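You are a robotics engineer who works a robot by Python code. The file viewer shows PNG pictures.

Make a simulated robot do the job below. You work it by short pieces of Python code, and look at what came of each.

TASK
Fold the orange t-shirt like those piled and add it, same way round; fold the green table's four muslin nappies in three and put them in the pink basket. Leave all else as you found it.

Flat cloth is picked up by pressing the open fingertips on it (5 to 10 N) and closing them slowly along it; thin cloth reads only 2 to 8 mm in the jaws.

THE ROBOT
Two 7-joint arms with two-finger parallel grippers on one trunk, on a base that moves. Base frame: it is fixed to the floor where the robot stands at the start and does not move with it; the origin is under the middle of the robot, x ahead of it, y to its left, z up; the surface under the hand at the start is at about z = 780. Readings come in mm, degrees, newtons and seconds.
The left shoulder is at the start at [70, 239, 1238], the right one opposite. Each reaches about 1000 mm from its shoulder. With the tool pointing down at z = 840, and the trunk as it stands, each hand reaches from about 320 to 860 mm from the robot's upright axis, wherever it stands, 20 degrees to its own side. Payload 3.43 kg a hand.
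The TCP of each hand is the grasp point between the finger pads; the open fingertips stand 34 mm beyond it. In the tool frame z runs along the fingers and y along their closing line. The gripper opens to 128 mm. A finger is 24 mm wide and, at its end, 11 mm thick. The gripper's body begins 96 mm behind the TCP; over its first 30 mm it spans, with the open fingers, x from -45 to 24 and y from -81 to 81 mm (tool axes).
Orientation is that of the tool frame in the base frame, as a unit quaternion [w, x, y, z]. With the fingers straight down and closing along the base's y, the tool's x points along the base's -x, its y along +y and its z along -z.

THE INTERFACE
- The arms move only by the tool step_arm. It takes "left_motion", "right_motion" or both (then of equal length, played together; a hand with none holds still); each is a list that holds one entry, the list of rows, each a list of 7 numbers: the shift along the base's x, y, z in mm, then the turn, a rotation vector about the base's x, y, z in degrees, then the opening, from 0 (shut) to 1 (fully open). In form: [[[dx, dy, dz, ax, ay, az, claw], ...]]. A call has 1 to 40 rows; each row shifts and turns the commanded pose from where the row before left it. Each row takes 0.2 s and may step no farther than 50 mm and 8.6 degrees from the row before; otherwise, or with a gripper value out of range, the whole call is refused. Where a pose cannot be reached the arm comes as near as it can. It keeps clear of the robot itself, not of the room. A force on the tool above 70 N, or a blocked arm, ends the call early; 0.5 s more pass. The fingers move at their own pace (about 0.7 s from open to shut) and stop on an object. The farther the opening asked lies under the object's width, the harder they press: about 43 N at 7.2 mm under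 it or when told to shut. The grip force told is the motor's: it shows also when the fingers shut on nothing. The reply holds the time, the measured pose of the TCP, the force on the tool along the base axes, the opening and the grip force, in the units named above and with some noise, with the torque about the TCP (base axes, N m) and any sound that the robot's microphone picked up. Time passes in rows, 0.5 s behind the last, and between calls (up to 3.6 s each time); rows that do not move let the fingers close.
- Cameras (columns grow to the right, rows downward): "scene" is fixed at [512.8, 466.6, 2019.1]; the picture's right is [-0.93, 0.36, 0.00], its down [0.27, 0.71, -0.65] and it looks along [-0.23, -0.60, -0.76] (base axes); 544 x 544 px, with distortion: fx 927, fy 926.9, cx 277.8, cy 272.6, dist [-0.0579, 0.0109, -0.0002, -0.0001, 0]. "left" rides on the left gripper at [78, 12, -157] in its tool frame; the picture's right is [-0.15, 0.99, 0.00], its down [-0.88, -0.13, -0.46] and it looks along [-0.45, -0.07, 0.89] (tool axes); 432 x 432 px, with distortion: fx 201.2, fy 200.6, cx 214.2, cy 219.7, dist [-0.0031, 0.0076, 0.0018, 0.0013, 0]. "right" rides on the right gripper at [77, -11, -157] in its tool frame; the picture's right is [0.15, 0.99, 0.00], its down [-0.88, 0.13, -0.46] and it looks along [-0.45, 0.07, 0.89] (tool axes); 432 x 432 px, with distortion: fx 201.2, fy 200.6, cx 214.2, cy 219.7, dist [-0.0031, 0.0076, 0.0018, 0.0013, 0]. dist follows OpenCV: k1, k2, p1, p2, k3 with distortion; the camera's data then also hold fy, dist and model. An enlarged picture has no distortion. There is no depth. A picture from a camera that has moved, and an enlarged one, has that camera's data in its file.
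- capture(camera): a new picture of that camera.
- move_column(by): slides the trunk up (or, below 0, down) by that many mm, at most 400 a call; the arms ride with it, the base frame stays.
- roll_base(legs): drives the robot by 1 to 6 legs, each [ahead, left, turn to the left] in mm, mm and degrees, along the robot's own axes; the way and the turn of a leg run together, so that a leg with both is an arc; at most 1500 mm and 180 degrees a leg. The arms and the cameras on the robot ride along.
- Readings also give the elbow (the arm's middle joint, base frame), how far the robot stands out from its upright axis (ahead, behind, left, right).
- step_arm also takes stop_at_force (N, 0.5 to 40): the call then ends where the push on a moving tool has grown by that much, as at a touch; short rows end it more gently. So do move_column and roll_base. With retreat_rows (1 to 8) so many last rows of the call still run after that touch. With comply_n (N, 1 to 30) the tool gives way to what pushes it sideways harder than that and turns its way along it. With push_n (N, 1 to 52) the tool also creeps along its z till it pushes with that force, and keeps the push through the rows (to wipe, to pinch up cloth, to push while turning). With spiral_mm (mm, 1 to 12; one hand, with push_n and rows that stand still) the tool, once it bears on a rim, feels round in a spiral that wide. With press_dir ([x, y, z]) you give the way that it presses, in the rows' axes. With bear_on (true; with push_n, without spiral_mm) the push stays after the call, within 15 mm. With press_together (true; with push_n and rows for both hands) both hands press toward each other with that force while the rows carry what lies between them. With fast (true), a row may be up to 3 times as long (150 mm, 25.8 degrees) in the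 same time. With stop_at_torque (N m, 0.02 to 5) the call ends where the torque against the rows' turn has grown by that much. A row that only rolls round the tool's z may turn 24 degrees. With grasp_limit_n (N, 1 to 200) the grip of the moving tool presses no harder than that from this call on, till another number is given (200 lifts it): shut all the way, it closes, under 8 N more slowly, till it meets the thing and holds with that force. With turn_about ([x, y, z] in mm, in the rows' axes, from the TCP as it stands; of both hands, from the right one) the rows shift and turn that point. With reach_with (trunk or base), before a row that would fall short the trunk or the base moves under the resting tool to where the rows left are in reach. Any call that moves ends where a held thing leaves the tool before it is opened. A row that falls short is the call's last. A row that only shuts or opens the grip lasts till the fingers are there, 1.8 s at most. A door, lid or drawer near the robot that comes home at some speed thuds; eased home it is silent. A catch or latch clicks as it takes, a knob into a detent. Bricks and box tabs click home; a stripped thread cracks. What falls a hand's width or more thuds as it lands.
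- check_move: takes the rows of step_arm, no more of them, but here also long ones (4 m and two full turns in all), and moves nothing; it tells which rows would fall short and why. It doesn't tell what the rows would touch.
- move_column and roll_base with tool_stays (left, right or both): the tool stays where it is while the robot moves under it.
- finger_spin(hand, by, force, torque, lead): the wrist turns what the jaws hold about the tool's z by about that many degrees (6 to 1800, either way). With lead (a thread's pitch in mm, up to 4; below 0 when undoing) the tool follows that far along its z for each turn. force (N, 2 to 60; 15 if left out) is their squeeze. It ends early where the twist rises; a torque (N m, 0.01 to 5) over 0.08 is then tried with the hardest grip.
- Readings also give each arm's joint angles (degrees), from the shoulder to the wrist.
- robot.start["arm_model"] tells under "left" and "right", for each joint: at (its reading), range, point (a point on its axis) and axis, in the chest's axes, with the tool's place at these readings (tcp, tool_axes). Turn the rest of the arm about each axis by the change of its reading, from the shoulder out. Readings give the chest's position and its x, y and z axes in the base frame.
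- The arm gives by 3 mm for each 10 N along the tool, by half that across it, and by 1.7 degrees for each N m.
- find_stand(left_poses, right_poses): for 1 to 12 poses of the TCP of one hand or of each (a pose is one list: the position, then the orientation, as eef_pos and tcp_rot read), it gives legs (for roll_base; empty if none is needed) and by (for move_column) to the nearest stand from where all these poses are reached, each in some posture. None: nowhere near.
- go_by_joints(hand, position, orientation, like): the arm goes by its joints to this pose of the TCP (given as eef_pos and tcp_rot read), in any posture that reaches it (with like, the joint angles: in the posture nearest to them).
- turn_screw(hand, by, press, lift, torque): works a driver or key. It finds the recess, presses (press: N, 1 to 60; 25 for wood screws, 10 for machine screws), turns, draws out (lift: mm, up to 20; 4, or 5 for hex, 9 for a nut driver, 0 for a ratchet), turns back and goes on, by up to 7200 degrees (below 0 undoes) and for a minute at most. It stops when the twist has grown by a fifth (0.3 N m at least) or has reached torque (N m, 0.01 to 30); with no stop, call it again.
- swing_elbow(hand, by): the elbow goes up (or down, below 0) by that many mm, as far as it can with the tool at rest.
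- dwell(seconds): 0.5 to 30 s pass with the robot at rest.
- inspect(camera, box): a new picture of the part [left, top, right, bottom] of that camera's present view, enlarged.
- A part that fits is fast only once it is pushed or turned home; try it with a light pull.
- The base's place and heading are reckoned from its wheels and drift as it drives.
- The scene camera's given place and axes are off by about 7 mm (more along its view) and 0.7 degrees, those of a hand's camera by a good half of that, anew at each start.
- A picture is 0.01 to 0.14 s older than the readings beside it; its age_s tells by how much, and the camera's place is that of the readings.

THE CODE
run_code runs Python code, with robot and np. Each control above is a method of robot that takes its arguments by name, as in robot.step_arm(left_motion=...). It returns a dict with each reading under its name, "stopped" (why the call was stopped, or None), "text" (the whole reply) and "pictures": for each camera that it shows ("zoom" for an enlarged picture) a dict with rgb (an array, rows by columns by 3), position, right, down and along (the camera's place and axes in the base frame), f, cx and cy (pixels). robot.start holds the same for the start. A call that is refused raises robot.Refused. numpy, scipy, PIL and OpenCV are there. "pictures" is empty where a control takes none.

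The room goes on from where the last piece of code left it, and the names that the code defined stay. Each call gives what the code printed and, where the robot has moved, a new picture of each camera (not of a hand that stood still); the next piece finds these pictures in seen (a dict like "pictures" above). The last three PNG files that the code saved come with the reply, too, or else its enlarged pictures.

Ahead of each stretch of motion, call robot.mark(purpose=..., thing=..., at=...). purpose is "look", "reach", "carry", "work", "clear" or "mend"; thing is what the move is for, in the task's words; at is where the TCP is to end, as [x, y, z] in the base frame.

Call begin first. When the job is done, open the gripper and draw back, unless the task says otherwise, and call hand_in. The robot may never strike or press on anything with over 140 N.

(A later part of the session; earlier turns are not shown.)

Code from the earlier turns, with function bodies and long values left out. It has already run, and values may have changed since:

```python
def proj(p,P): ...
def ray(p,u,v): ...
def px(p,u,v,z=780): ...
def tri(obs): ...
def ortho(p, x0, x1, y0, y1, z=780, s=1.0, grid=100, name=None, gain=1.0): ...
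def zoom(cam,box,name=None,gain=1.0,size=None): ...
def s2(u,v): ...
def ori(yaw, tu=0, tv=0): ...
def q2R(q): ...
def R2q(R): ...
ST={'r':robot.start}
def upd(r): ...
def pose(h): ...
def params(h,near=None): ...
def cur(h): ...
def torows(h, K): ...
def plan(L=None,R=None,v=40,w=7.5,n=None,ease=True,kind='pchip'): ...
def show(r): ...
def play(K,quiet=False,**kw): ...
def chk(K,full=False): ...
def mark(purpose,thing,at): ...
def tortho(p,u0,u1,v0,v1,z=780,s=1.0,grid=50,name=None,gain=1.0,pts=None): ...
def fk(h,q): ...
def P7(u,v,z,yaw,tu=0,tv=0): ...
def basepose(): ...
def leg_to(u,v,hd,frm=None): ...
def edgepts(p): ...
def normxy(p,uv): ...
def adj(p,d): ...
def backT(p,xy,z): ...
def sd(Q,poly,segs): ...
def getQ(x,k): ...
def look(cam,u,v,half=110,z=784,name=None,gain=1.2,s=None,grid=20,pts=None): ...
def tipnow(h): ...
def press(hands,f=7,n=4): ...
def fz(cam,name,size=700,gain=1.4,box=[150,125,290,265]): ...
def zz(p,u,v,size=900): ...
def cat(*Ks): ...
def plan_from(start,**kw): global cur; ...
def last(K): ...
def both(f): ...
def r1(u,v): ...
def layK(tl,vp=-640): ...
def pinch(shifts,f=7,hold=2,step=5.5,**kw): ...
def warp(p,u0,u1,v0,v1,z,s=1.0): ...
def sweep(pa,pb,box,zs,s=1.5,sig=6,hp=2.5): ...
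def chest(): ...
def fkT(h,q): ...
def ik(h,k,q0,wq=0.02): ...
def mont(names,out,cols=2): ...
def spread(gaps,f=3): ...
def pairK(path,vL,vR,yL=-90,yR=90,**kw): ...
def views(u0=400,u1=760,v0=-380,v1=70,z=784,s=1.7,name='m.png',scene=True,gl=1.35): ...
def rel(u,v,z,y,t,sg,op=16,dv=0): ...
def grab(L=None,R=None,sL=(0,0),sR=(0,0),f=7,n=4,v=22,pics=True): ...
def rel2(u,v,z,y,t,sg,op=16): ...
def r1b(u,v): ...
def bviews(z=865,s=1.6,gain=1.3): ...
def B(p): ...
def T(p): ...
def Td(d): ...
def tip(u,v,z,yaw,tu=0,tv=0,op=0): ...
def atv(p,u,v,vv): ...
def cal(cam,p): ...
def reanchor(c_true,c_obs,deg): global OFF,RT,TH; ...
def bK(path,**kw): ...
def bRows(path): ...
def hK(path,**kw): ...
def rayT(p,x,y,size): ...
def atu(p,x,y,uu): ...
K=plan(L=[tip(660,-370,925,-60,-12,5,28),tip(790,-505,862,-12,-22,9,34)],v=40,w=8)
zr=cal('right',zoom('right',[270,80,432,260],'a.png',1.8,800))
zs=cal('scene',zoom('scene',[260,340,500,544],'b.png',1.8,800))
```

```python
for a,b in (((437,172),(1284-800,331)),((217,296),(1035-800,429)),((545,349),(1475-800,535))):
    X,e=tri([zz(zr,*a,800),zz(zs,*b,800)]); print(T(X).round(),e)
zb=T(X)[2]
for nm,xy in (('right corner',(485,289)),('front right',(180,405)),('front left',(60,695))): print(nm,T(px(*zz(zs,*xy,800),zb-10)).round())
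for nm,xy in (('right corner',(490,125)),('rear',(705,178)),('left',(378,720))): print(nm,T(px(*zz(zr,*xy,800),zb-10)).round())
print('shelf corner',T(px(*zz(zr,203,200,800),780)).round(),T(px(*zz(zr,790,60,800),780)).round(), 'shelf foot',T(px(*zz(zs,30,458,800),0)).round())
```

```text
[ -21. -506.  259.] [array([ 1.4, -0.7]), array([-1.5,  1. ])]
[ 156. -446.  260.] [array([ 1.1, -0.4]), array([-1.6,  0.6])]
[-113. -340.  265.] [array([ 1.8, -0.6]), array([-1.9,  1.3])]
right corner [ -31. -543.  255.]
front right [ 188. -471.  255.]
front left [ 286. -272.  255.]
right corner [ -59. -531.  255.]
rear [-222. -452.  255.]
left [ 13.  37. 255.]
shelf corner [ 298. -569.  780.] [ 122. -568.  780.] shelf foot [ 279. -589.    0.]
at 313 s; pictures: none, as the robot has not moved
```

```python
K=plan(L=[tip(795,-512,856,-50,-20,12,32),tip(800,-522,846,-88,-18,13,32)],R=[tip(520,-590,940,40,-10,2,26),tip(650,-680,890,8,-18,2,32)],v=36,w=8)
chk(K); r=play(K,quiet=True)
r=upd(robot.roll_base(legs=[leg_to(-1,-254,-34)],tool_stays='both')); show(r); print(basepose())
r=upd(robot.move_column(by=-190,tool_stays='both')); show(r)
zl1,I=look('left',850,-570,70,783,'a.png',1.5,s=5,grid=10)
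fz('left','b.png',700,1.5)
zr1,I=look('right',870,-650,150,783,'c.png',1.2,s=2.33,grid=20)
mont(['a.png','b.png','c.png'],'m.png')
```

```text
check 11 rows: every row is in reach
t=318.1 stopped=None
 l: uvz=[ 788.2 -517.1  877.6] ypr=[-88.2 -17.9  13.3] open=32.3 gf=0.0 F=[0.0, -0.9, 1.5] j=[68, 27, -88, 64, 60, -56, -8] elb=[ 588. -164. 1203.]
 r: uvz=[ 638.8 -680.1  922.3] ypr=[  7.6 -17.9   2.2] open=30.6 gf=0.1 F=[-0.8, -1.4, 0.1] j=[71, 9, -87, 62, 64, -65, 14] elb=[ 238. -746. 1213.]
[  -0.39192197 -251.47738239  -34.        ]
t=321.5 stopped=None
 l: uvz=[ 787.8 -516.5  878.4] ypr=[-88.2 -17.9  13.3] open=32.3 gf=0.0 F=[-0.4, -1.2, 2.0] j=[82, 32, -85, 78, 67, -73, -6] elb=[ 615. -136. 1111.]
 r: uvz=[ 638.3 -679.4  923.9] ypr=[  7.6 -18.    2.2] open=30.6 gf=0.1 F=[-0.2, -0.8, 0.3] j=[84, 12, -82, 71, 73, -79, 17] elb=[ 241. -776. 1127.]
at 322 s; pictures: scene, right, left, m.png
```

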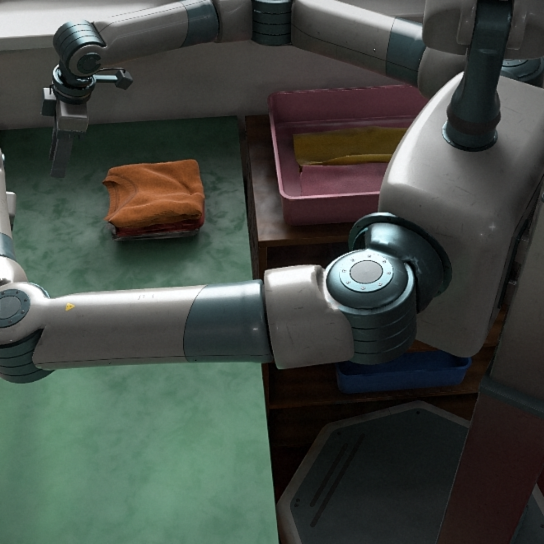

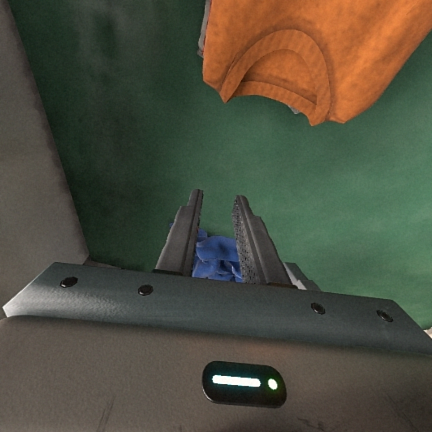

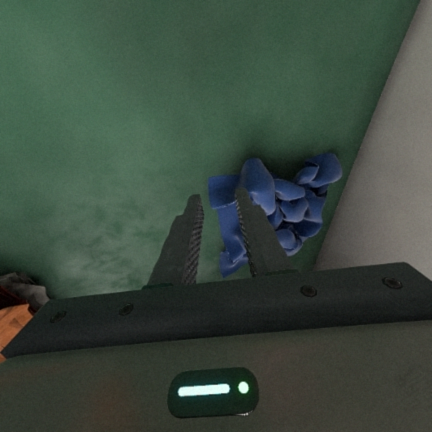

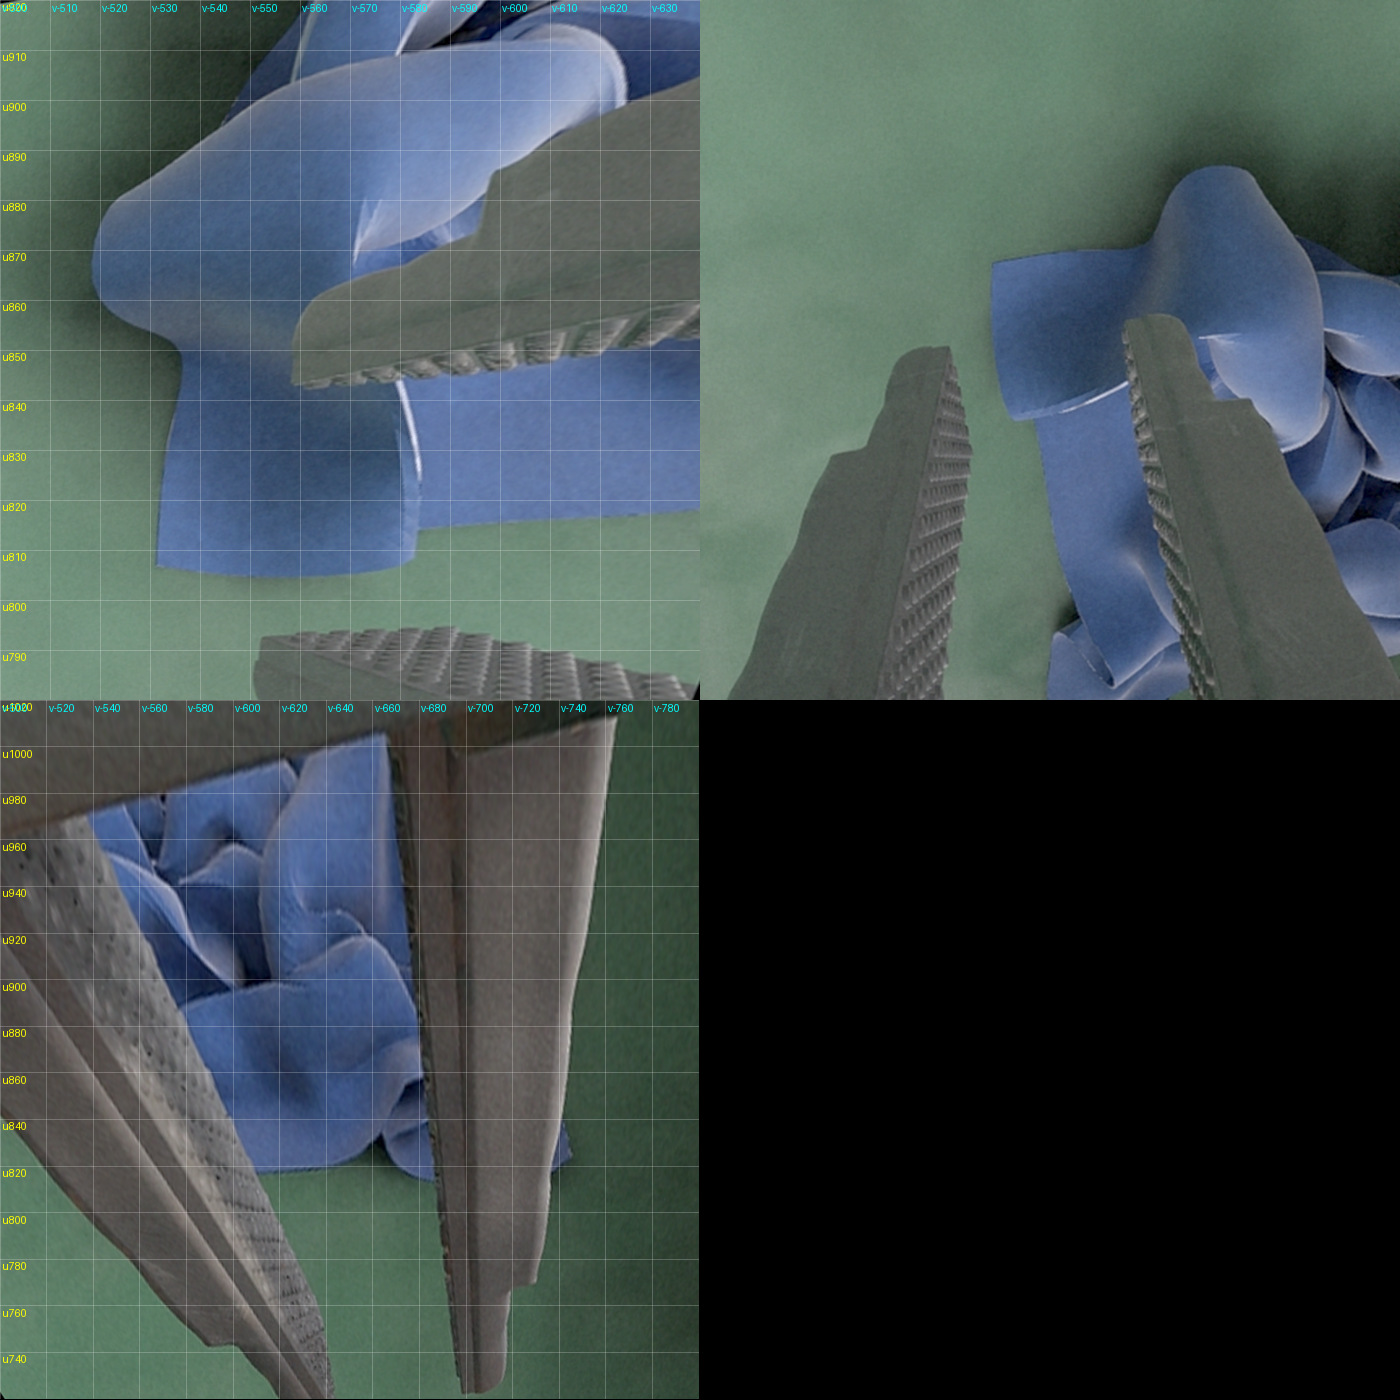

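```python
for tu,tv in ((0,0),(-2,3),(-3,5),(-4,6)):
    k=tip(831,-545,781,-90,tu,tv,0); q,e=ik('left',k,ST['r']['left_joint angles']); print(tu,tv,q.round(),round(e,1))
print(fkT('left',ST['r']['left_joint angles'])[2][1].round())
```

```text
0 0 [ 81.   3. -78.  10.  76. -80. -49.] 12.8
-2 3 [ 81.   3. -77.  10.  77. -79. -49.] 3.5
-3 5 [ 80.   8. -78.  21.  78. -78. -44.] 0.1
-4 6 [ 79.  12. -79.  28.  78. -77. -40.] 0.1
[ 195.  -91. 1163.]
at 322 s; pictures: none, as the robot has not moved
```

```python
r=grab(L=[tip(814,-541,812,-90,-6,8,34),tip(817,-545,797,-90,-2,7,34),tip(817,-545,786,-90,-2,7,34)],sL=(13,0),f=5,n=5)
```

```text
[(array([ 817.8, -546.4,  782.7]), [0.2, -1.1, 2.4])]
t=326.4 stopped=None
 l: uvz=[ 829.3 -543.1  816.9] ypr=[-89.9  -1.8   6.9] open=1.7 gf=23.3 F=[-2.9, 1.2, 5.7] j=[80, 11, -80, 25, 82, -78, -43] elb=[ 570. -285. 1095.]
 r: uvz=[ 637.7 -680.5  922.6] ypr=[  7.6 -18.    2.2] open=30.6 gf=0.1 F=[-0.4, -1.1, 0.3] j=[84, 12, -82, 71, 73, -79, 17] elb=[ 241. -776. 1126.]
 ! left joints allow a turn about the tool's z of: [130.0, -210.0]
[array([ 830.4, -547.2,  783.2])]
at 326 s; pictures: scene, left, m.png
```

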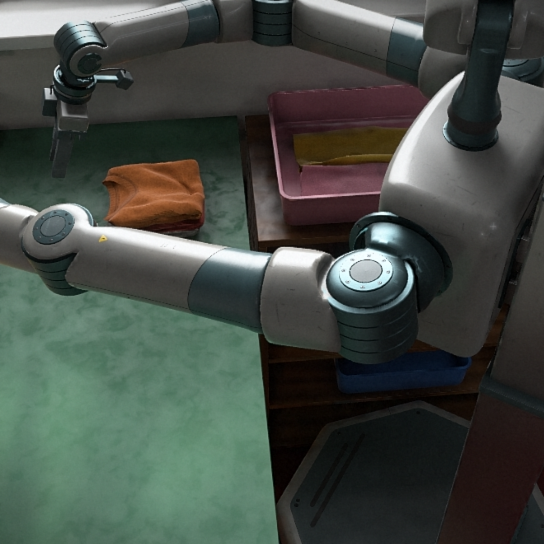

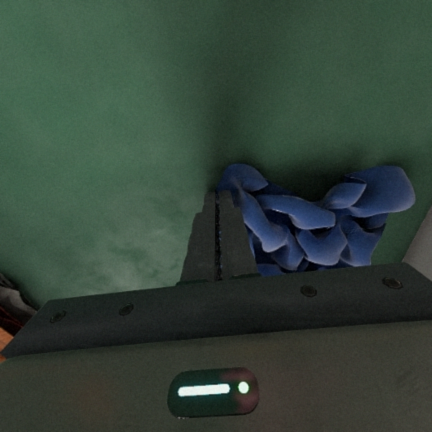

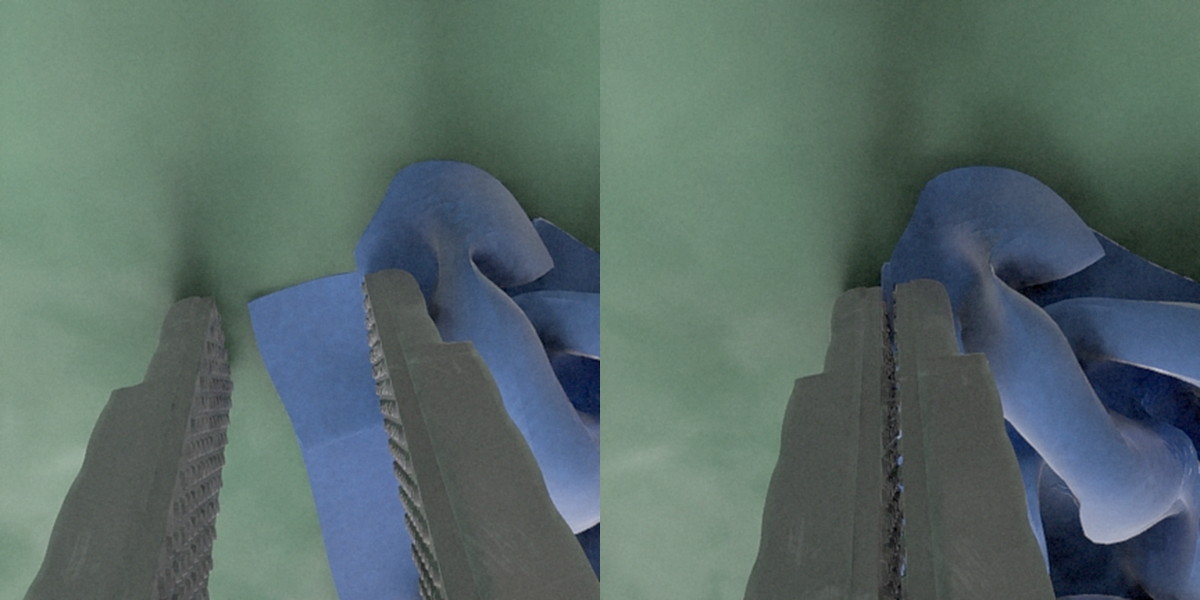

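```python
mark('work','blue nappy',tip(715,-480,835,-90,-10,8)[:3])
K=plan(L=[tip(824,-544,803,-90,-3,7),tip(780,-515,830,-90,-7,8),tip(715,-480,835,-90,-10,8)],v=30)
r=play(K,quiet=True)
mark('reach','blue nappy',tip(790,-725,850,10,-18,2)[:3])
r=upd(robot.roll_base(legs=[leg_to(2,-252,-3)],tool_stays='both')); show(r); print(basepose())
zr1,I=look('right',850,-640,150,783,'c.png',1.2,s=2.33,grid=20)
zl1,I=look('left',850,-640,150,783,'a.png',1.5,s=2.33,grid=20)
mont(['a.png','c.png'],'m.png')
```

```text
t=333.9 stopped=None
 l: uvz=[ 709.7 -472.3  866.5] ypr=[-89.4 -10.5   7.7] open=1.7 gf=23.7 F=[0.1, 0.3, -0.2] j=[82, -11, -86, 51, 74, -78, -24] elb=[ 488. -148. 1108.]
 r: uvz=[ 640.4 -677.   922.6] ypr=[  8.2 -18.1   2.1] open=30.6 gf=0.0 F=[1.3, -1.6, 0.7] j=[80, 60, -79, 103, 72, -81, 33] elb=[ 286. -859. 1130.]
[   2.4447747  -254.09332429   -2.7       ]
at 334 s; pictures: scene, right, left, m.png
```

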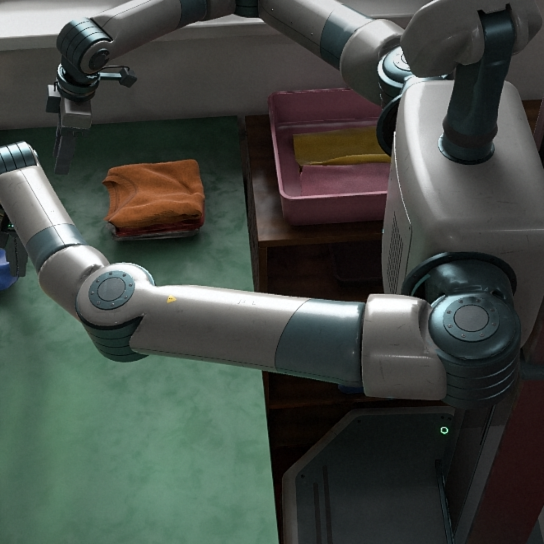

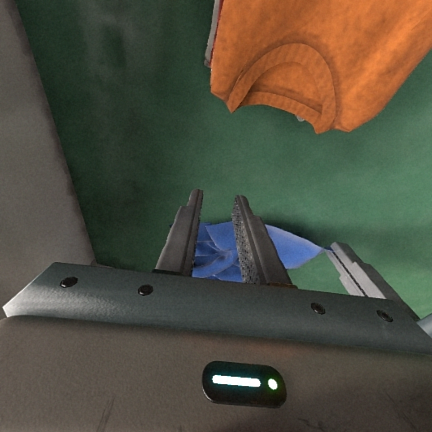

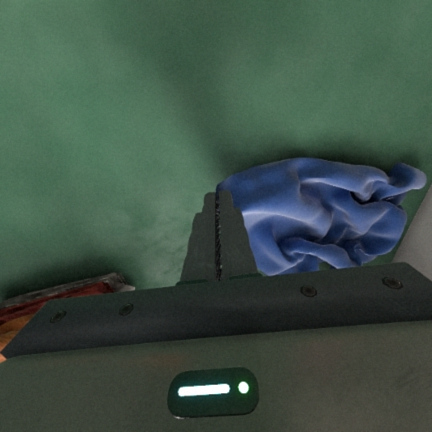

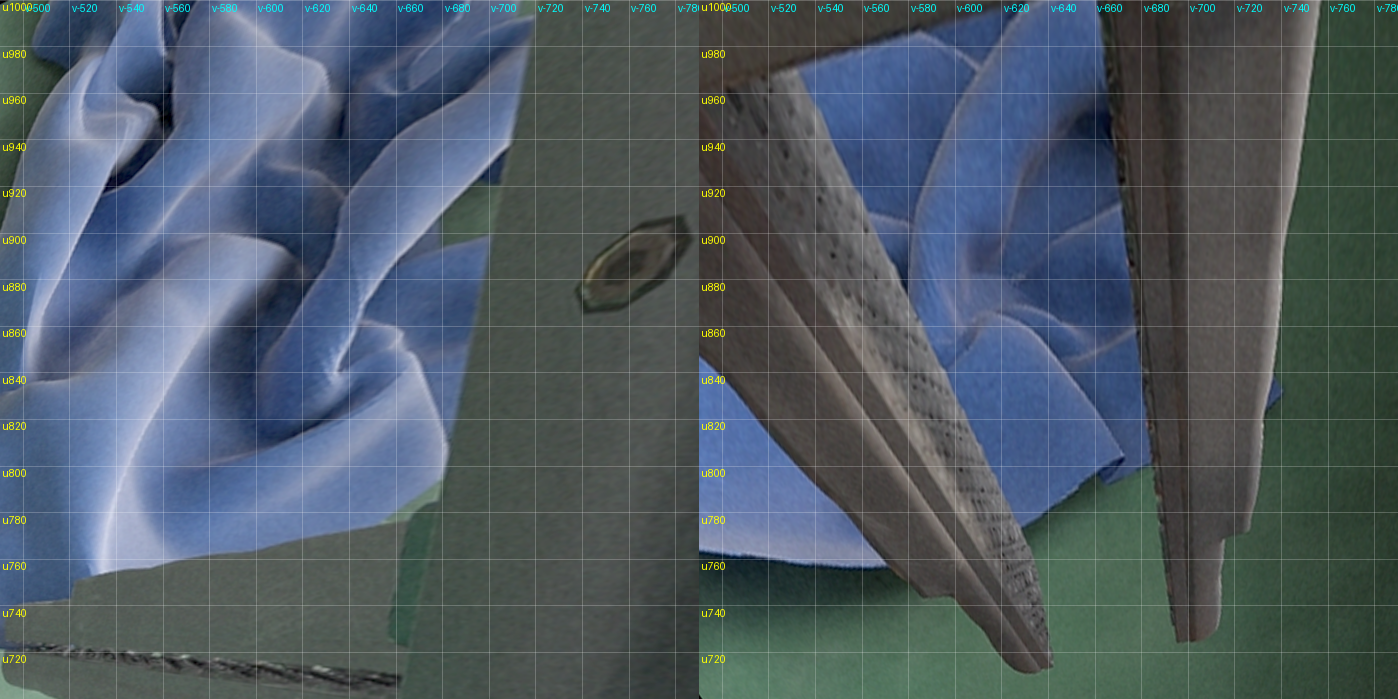

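```python
K=plan(R=[tip(735,-700,875,40,-17,2,33),tip(800,-718,845,85,-14,2,34)],v=34,w=8)
chk(K); r=play(K)
zr1,I=look('right',830,-700,70,783,'c.png',1.3,s=5,grid=10)
zrz=cal('right',zoom('right',[130,110,290,270],'a.png',1.4,700))
mont(['a.png','c.png'],'m.png')
```

```text
check 12 rows: every row is in reach
t=337.5 stopped=None
 l: uvz=[ 709.8 -472.5  866.4] ypr=[-89.4 -10.5   7.7] open=1.7 gf=23.5 F=[0.0, 0.3, 0.0] j=[82, -11, -86, 52, 74, -78, -24] elb=[ 489. -148. 1108.]
 r: uvz=[ 791.5 -716.2  878. ] ypr=[ 84.8 -14.    1.8] open=33.7 gf=0.1 F=[0.9, -1.4, 1.2] j=[83, 40, -83, 58, 79, -75, -69] elb=[ 396. -761. 1123.]
 ! right joints allow a turn about the tool's z of: [240.0, -100.0]
at 338 s; pictures: scene, right, m.png
```

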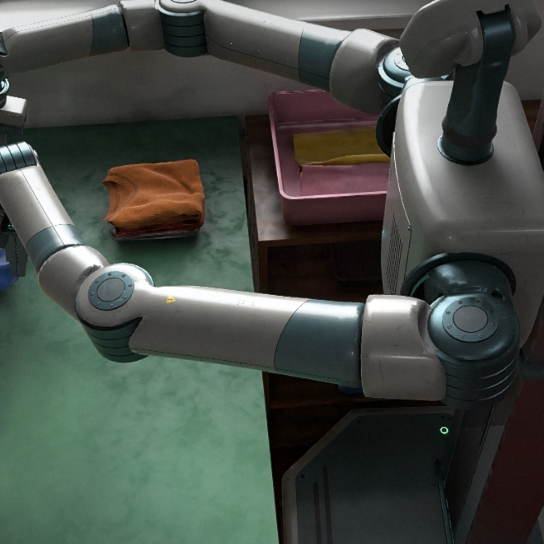

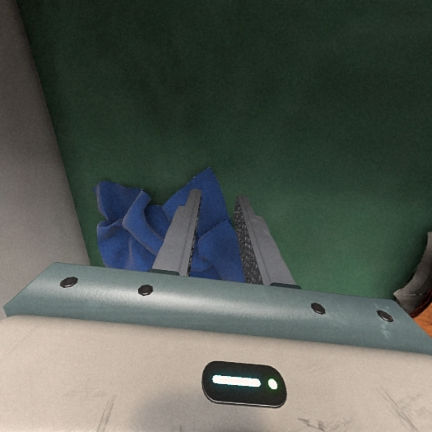

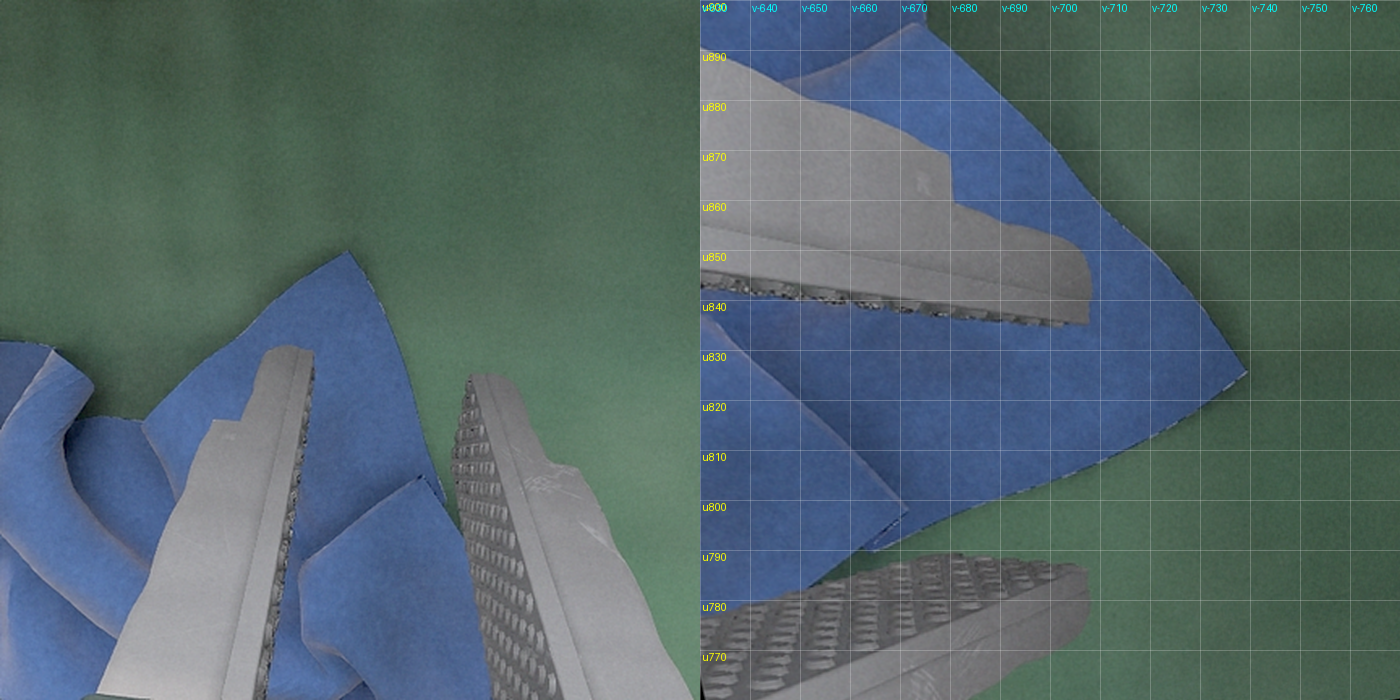

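```python
for t in (10,12,14,16):
    k=tip(840,-720,781,150,-t*.87,t*.5,0); q,e=ik('right',k,ST['r']['right_joint angles']); print(t,q.round(),round(e,1))
K=plan(R=[tip(822,-727,825,125,-13,6,34),tip(832,-731,808,150,-12,7,34)],v=30,w=8); chk(K)
```

```text
10 [  81.   17.  -83.   10.   80.  -72. -159.] 3.3
12 [  80.   21.  -85.   21.   80.  -71. -152.] 0.1
14 [  80.   25.  -87.   30.   79.  -70. -146.] 0.0
16 [  80.   28.  -89.   36.   77.  -68. -141.] 0.0
check 10 rows: every row is in reach
at 338 s; pictures: scene
```

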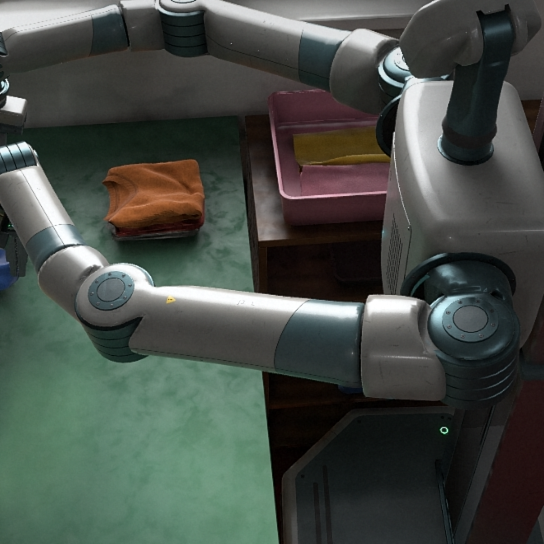

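```python
r=play(K)
zr2,I=look('right',830,-720,50,783,'c.png',1.3,s=7,grid=10)
fz('right','a.png',700,1.4)
mont(['a.png','c.png'],'m.png'); print(T(zr2['position']),T(zr1['position']))
```

```text
t=339.9 stopped=None
 l: uvz=[ 709.7 -472.6  866.4] ypr=[-89.6 -10.5   7.7] open=1.7 gf=23.5 F=[0.2, 0.2, 0.1] j=[82, -11, -86, 52, 74, -78, -24] elb=[ 489. -148. 1108.]
 r: uvz=[ 825.8 -726.8  840.9] ypr=[150.2 -12.1   6.8] open=33.7 gf=0.1 F=[0.8, -1.6, 0.8] j=[82, 30, -87, 39, 78, -72, -142] elb=[ 434. -700. 1113.]
 ! right joints allow a turn about the tool's z of: [320.0, -30.0]
[ 864.13391878 -735.23071647 1010.64058758] [ 759.63268342 -789.26234065 1033.1179959 ]
at 340 s; pictures: scene, right, m.png
```

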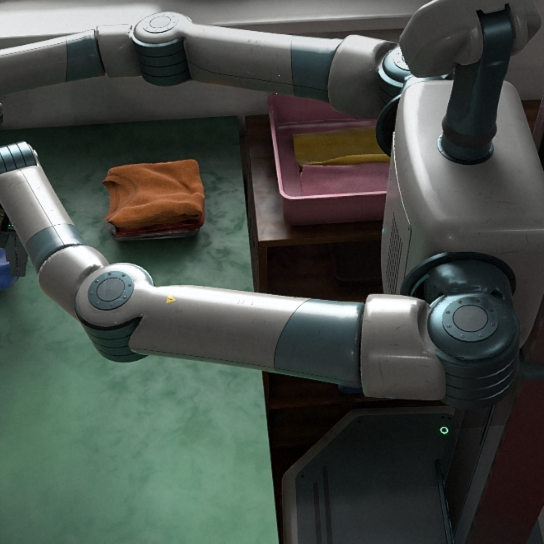

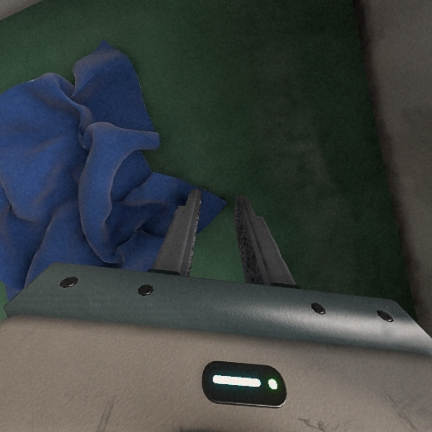

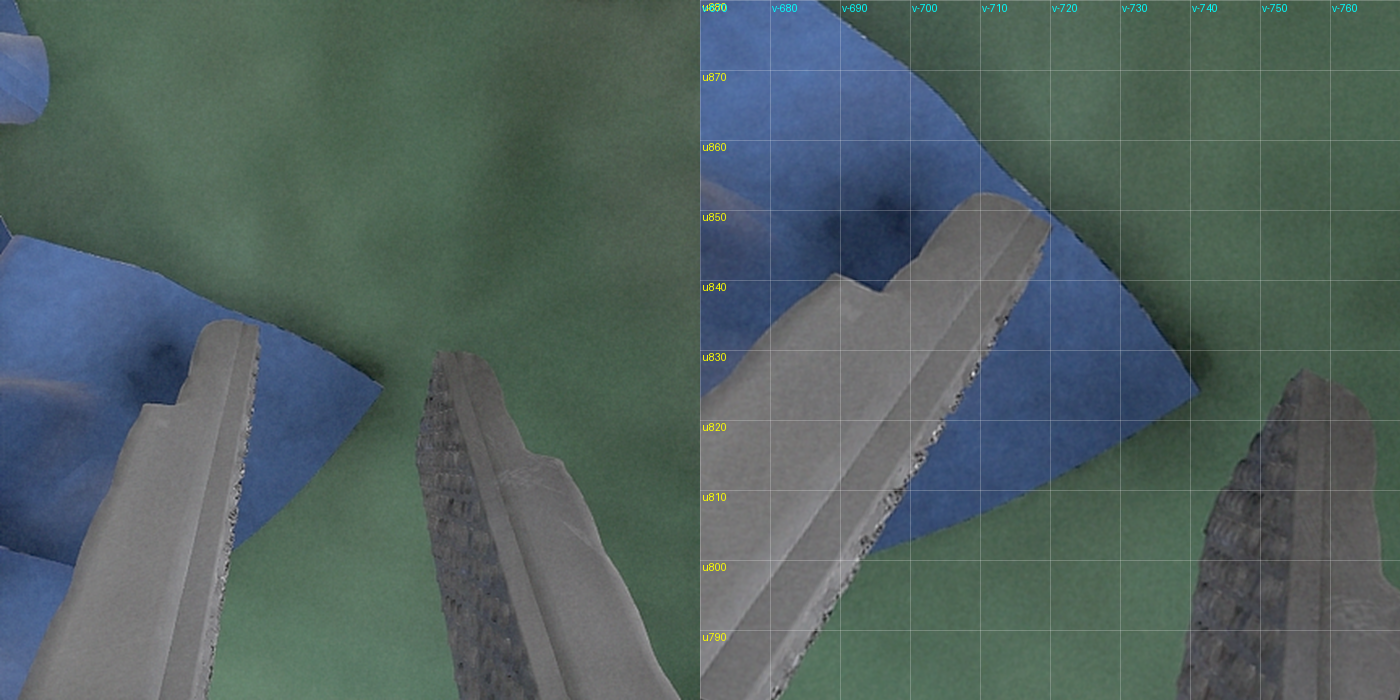

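```python
r=grab(R=[tip(834,-732,796,150,-12,7,34),tip(834,-732,787,150,-12,7,34)],sR=(6.5,11.3),f=5,n=5)
```

```text
[(array([ 835.3, -733. ,  783.8]), [-0.1, -0.4, 2.8])]
t=343.9 stopped=None
 l: uvz=[ 709.3 -472.7  866.6] ypr=[-89.6 -10.5   7.7] open=1.7 gf=23.0 F=[-0.1, 0.3, 0.4] j=[82, -11, -86, 51, 74, -78, -24] elb=[ 488. -149. 1108.]
 r: uvz=[ 834.4 -720.1  816.7] ypr=[149.8 -11.6   7.3] open=0.0 gf=13.2 F=[-1.8, -3.0, 5.9] j=[80, 25, -86, 30, 78, -71, -146] elb=[ 448. -668. 1099.]
 ! right joints allow a turn about the tool's z of: [320.0, -20.0]
[array([ 841.2, -724.4,  783.7])]
at 344 s; pictures: scene, right, m.png
```

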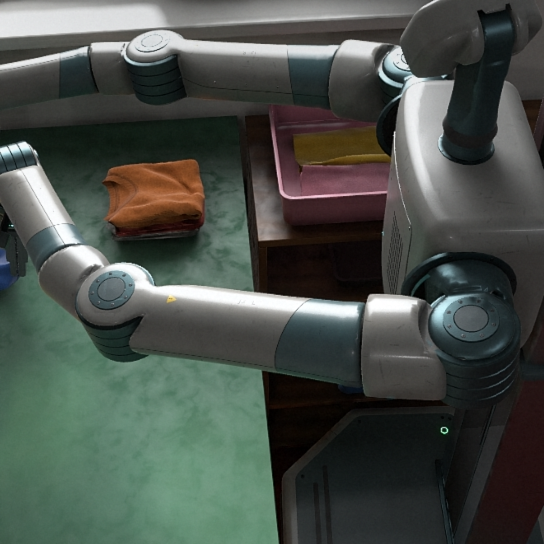

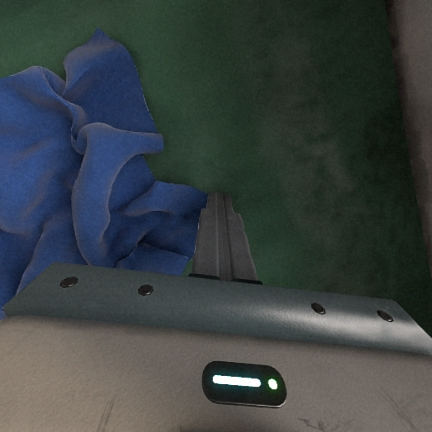

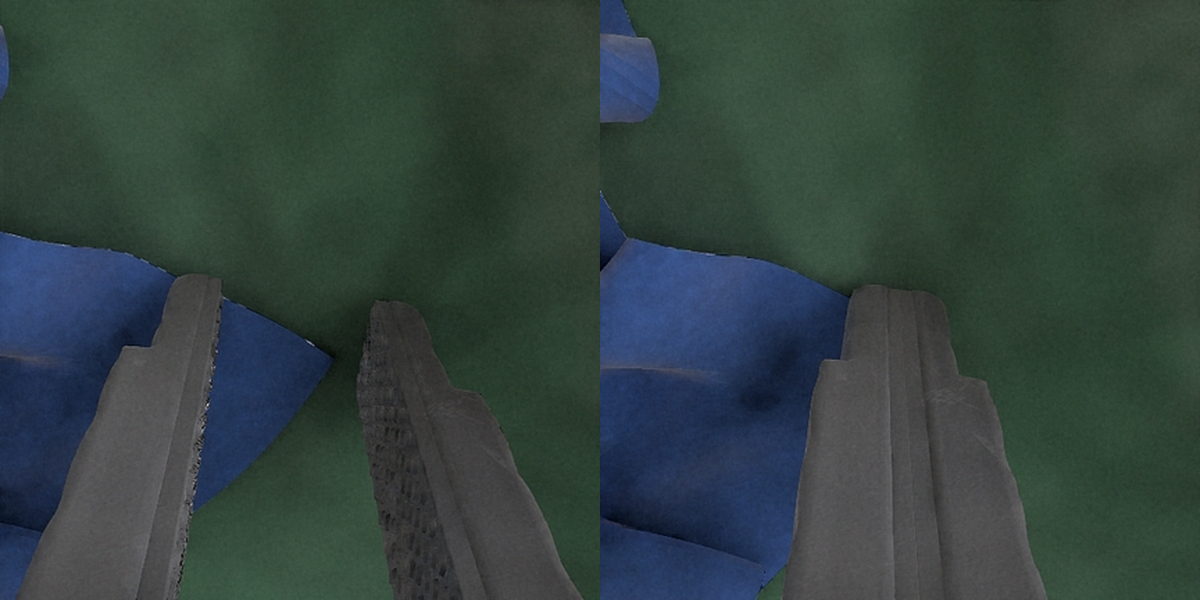

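```python
mark('mend','blue nappy',tip(832,-722,812,140,-12,7)[:3])
r=play(plan(R=[tip(839,-723,797,150,-12,7,0),tip(834,-718,812,148,-12,7,0)],v=14))
zr2,I=look('right',830,-715,50,783,'c.png',1.3,s=7,grid=10)
fz('right','a.png',700,1.4)
mont(['a.png','c.png'],'m.png')
```

```text
t=345.1 stopped=None
 l: uvz=[ 709.9 -472.5  866.4] ypr=[-89.4 -10.5   7.7] open=1.7 gf=23.2 F=[-0.7, 0.2, 0.2] j=[82, -11, -86, 51, 74, -78, -24] elb=[ 489. -148. 1109.]
 r: uvz=[ 827.2 -711.4  843.6] ypr=[148.2 -12.5   6.8] open=0.0 gf=13.8 F=[0.9, -1.8, 0.8] j=[82, 30, -86, 41, 76, -73, -138] elb=[ 434. -700. 1112.]
 ! right joints allow a turn about the tool's z of: [310.0, -30.0]
at 345 s; pictures: scene, right, m.png
```

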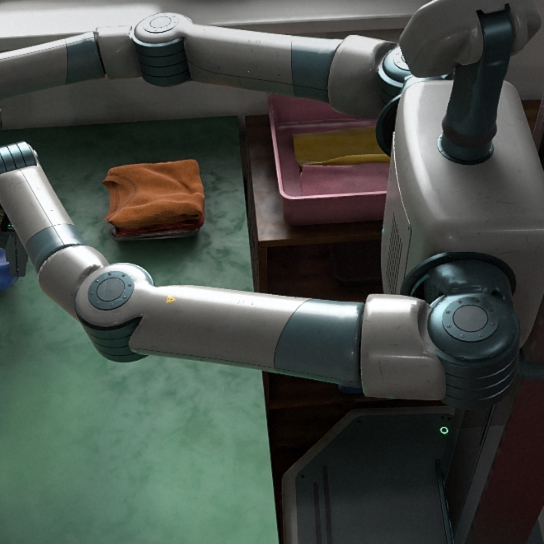

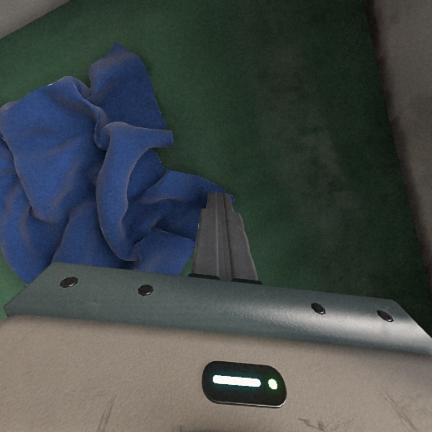

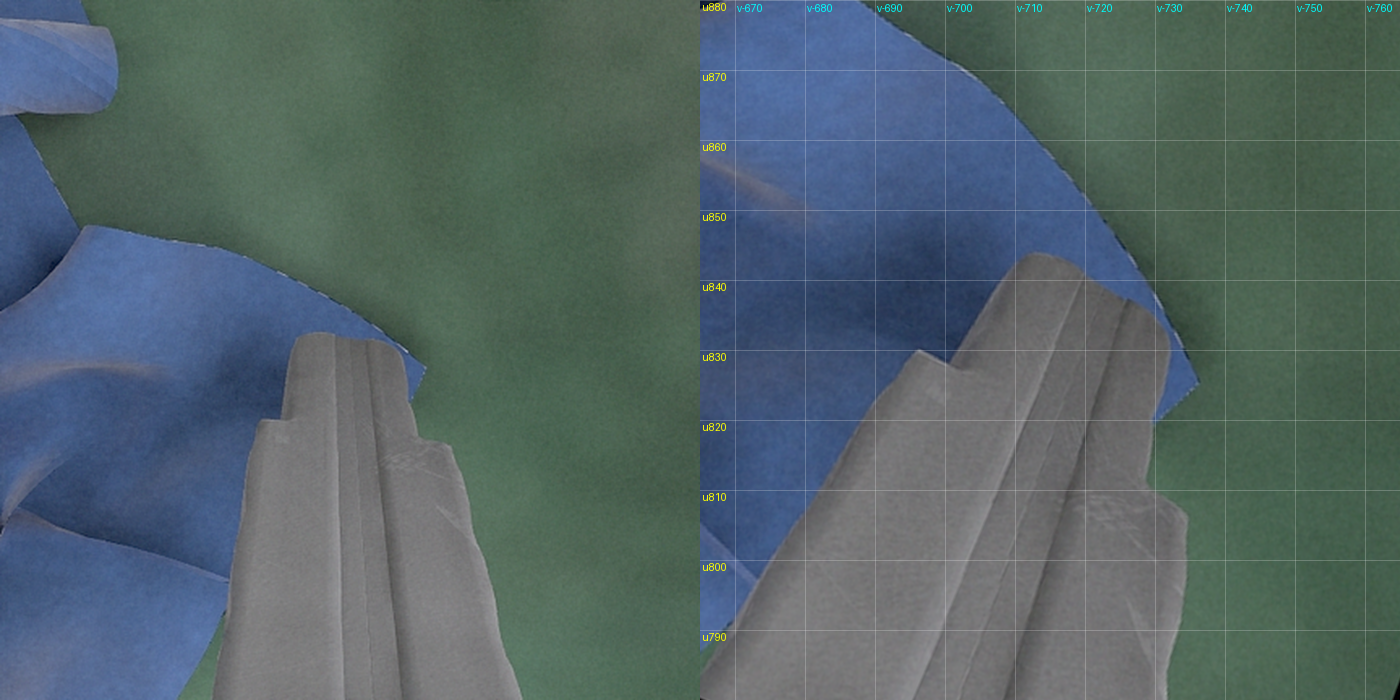

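```python
mark('mend','blue nappy',tip(834,-717,782,33,-4,-2)[:3])
r=upd(robot.roll_base(legs=[leg_to(14,-254,5.5)],tool_stays='both')); print(basepose())
for t in (3,5,7):
    k=tip(836,-718,781,33,-t*.83,-t*.55,0); q,e=ik('right',k,ST['r']['right_joint angles']); print(t,q.round(),round(e,1))
K=plan(R=[tip(828,-717,818,90,-8,2,24),tip(830,-717,816,33,-6,-2,34)],v=30,w=8); chk(K); r=play(K)
zr3,I=look('right',835,-715,50,783,'c.png',1.3,s=7,grid=10)
fz('right','a.png',700,1.4)
mont(['a.png','c.png'],'m.png'); print(T(zr3['position']),T(zr2['position']))
```

```text
[  10.86490955 -254.05686765    4.5       ]
3 [ 80.  27. -78.  10.  84. -80. -46.] 1.4
5 [ 79.  32. -78.  20.  85. -79. -41.] 0.0
7 [ 78.  35. -78.  27.  85. -78. -38.] 0.0
check 17 rows: every row is in reach
t=350.9 stopped=None
 l: uvz=[ 710.8 -469.9  866.4] ypr=[-89.3 -10.7   7.5] open=1.7 gf=23.7 F=[0.7, -0.5, 0.5] j=[81, -22, -85, 42, 73, -77, -30] elb=[ 458. -167. 1110.]
 r: uvz=[ 826.9 -718.3  849.8] ypr=[33.  -6.  -1.8] open=33.0 gf=0.0 F=[0.4, -0.3, 0.7] j=[79, 41, -76, 41, 81, -82, -29] elb=[ 459. -714. 1107.]
 ! right joints allow a turn about the tool's z of: [200.0, -140.0]
[ 754.5478346  -776.42157674  997.50208061] [ 863.24378772 -722.16498723 1013.74772317]
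at 351 s; pictures: scene, right, m.png
```

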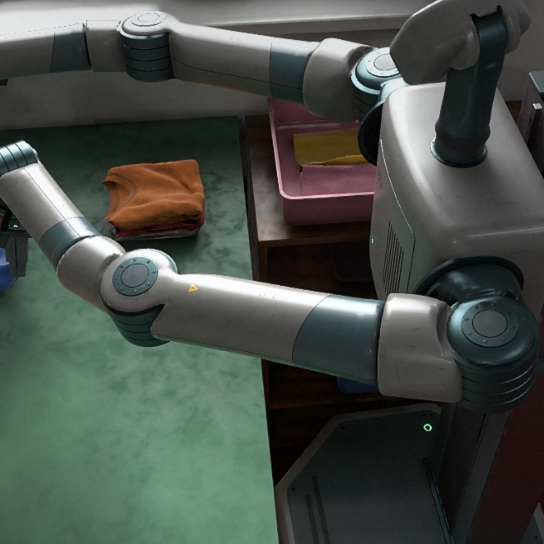

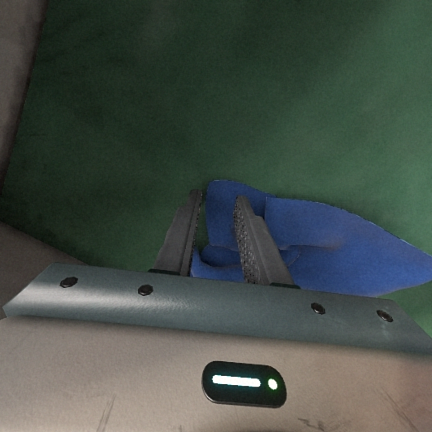

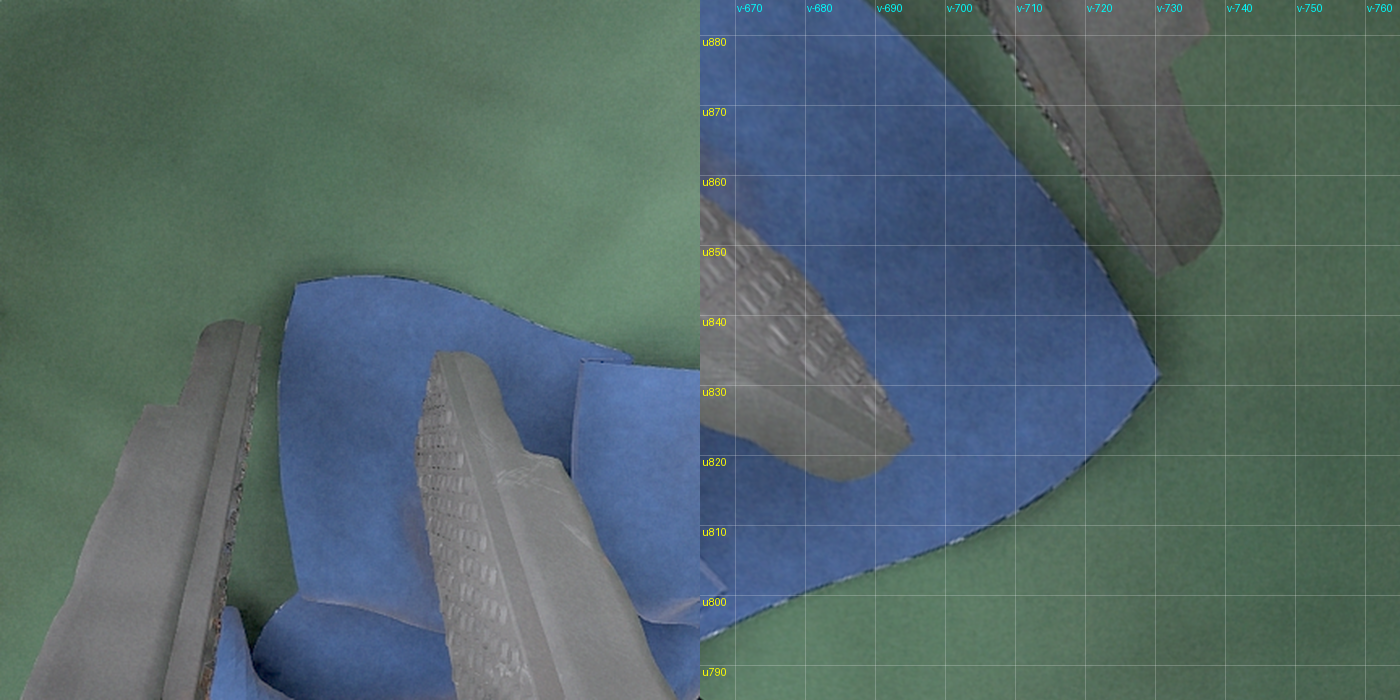

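```python
r=grab(R=[tip(832.5,-717,798,33,-5,-2,35),tip(832.5,-717,785,33,-5,-2,35)],sR=(-7,11),f=4,n=5)
```

```text
[(array([ 832.2, -717.3,  782.1]), [-0.2, -1.0, 5.0])]
t=355.3 stopped=None
 l: uvz=[ 710.6 -470.   866.5] ypr=[-89.3 -10.7   7.5] open=1.7 gf=23.5 F=[0.7, 0.2, 0.9] j=[81, -22, -85, 41, 73, -77, -30] elb=[ 458. -167. 1110.]
 r: uvz=[ 822.8 -707.6  815.9] ypr=[33.1 -5.  -1.9] open=1.7 gf=23.6 F=[1.5, -3.2, 4.1] j=[76, 40, -76, 40, 80, -80, -29] elb=[ 461. -708. 1089.]
 ! right joints allow a turn about the tool's z of: [200.0, -140.0]
[array([ 825.8, -706.4,  782.1])]
at 355 s; pictures: scene, right, m.png
```

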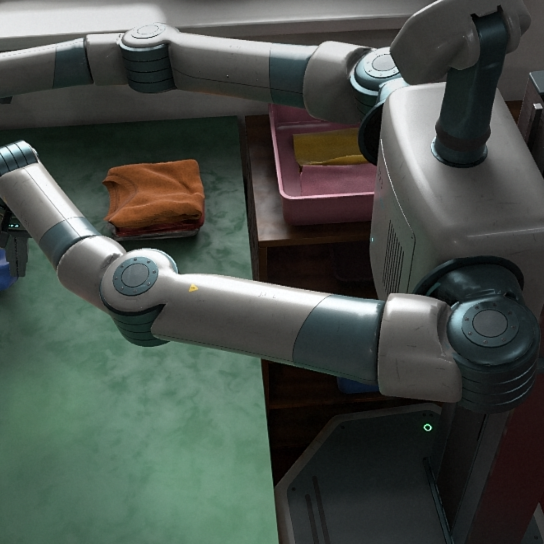

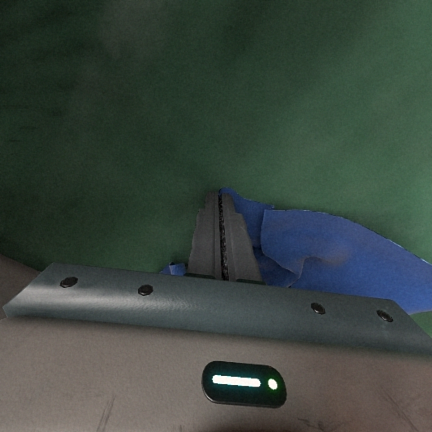

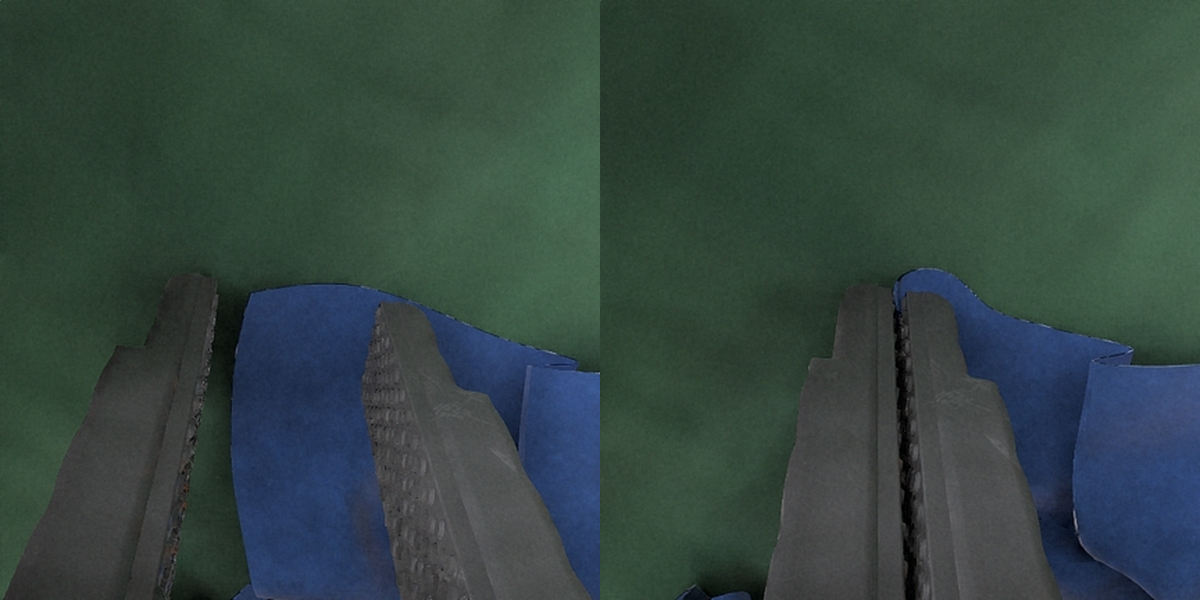

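```python
mark('work','blue nappy',tip(420,-240,1150,0,10)[:3])
r=upd(robot.move_column(by=190)); show(r)
K=plan(L=[tip(708,-330,1092,-90,-6,4),tip(590,-152,1140,-90,2,0),tip(425,-92,1150,-90,10,0)],R=[tip(768,-592,1078,20,-6,0),tip(612,-436,1140,5,2,0),tip(425,-388,1150,0,10,0)],v=40)
c=chk(K)
if 'every row' in c['text']:
    r=play(K)
    zl=zoom('left',[120,110,320,260],'a.png',1.5,700); zr=zoom('right',[150,110,350,260],'b.png',1.2,700); mont(['a.png','b.png'],'m.png')
```

```text
t=358.4 stopped=None
 l: uvz=[ 711.5 -470.6 1056. ] ypr=[-89.3 -10.6   7.5] open=1.7 gf=23.3 F=[0.4, -0.4, -0.2] j=[81, -22, -85, 42, 73, -77, -30] elb=[ 457. -166. 1300.]
 r: uvz=[ 823.2 -707.3 1003.2] ypr=[33.1 -4.8 -2.1] open=1.7 gf=23.8 F=[0.5, -0.1, 0.6] j=[76, 40, -75, 40, 80, -80, -29] elb=[ 460. -707. 1277.]
check 17 rows: every row is in reach
t=363.3 stopped=None
 l: uvz=[ 428.6  -89.  1183.7] ypr=[-90.    9.8  -0.1] open=1.7 gf=23.9 F=[-0.9, 0.9, 0.2] j=[90, 35, -79, 126, 107, -100, -2] elb=[ 413.  239. 1361.]
 r: uvz=[ 430.5 -386.9 1184.4] ypr=[ 0.1 10.   0. ] open=1.7 gf=23.6 F=[0.5, 0.9, -0.3] j=[91, 42, -79, 131, 108, -98, 96] elb=[ 460. -720. 1365.]
 ! left joints allow a turn about the tool's z of: [170.0, -180.0]
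 ! right joints allow a turn about the tool's z of: [80.0, -270.0]
at 364 s; pictures: scene, right, left, m.png
```

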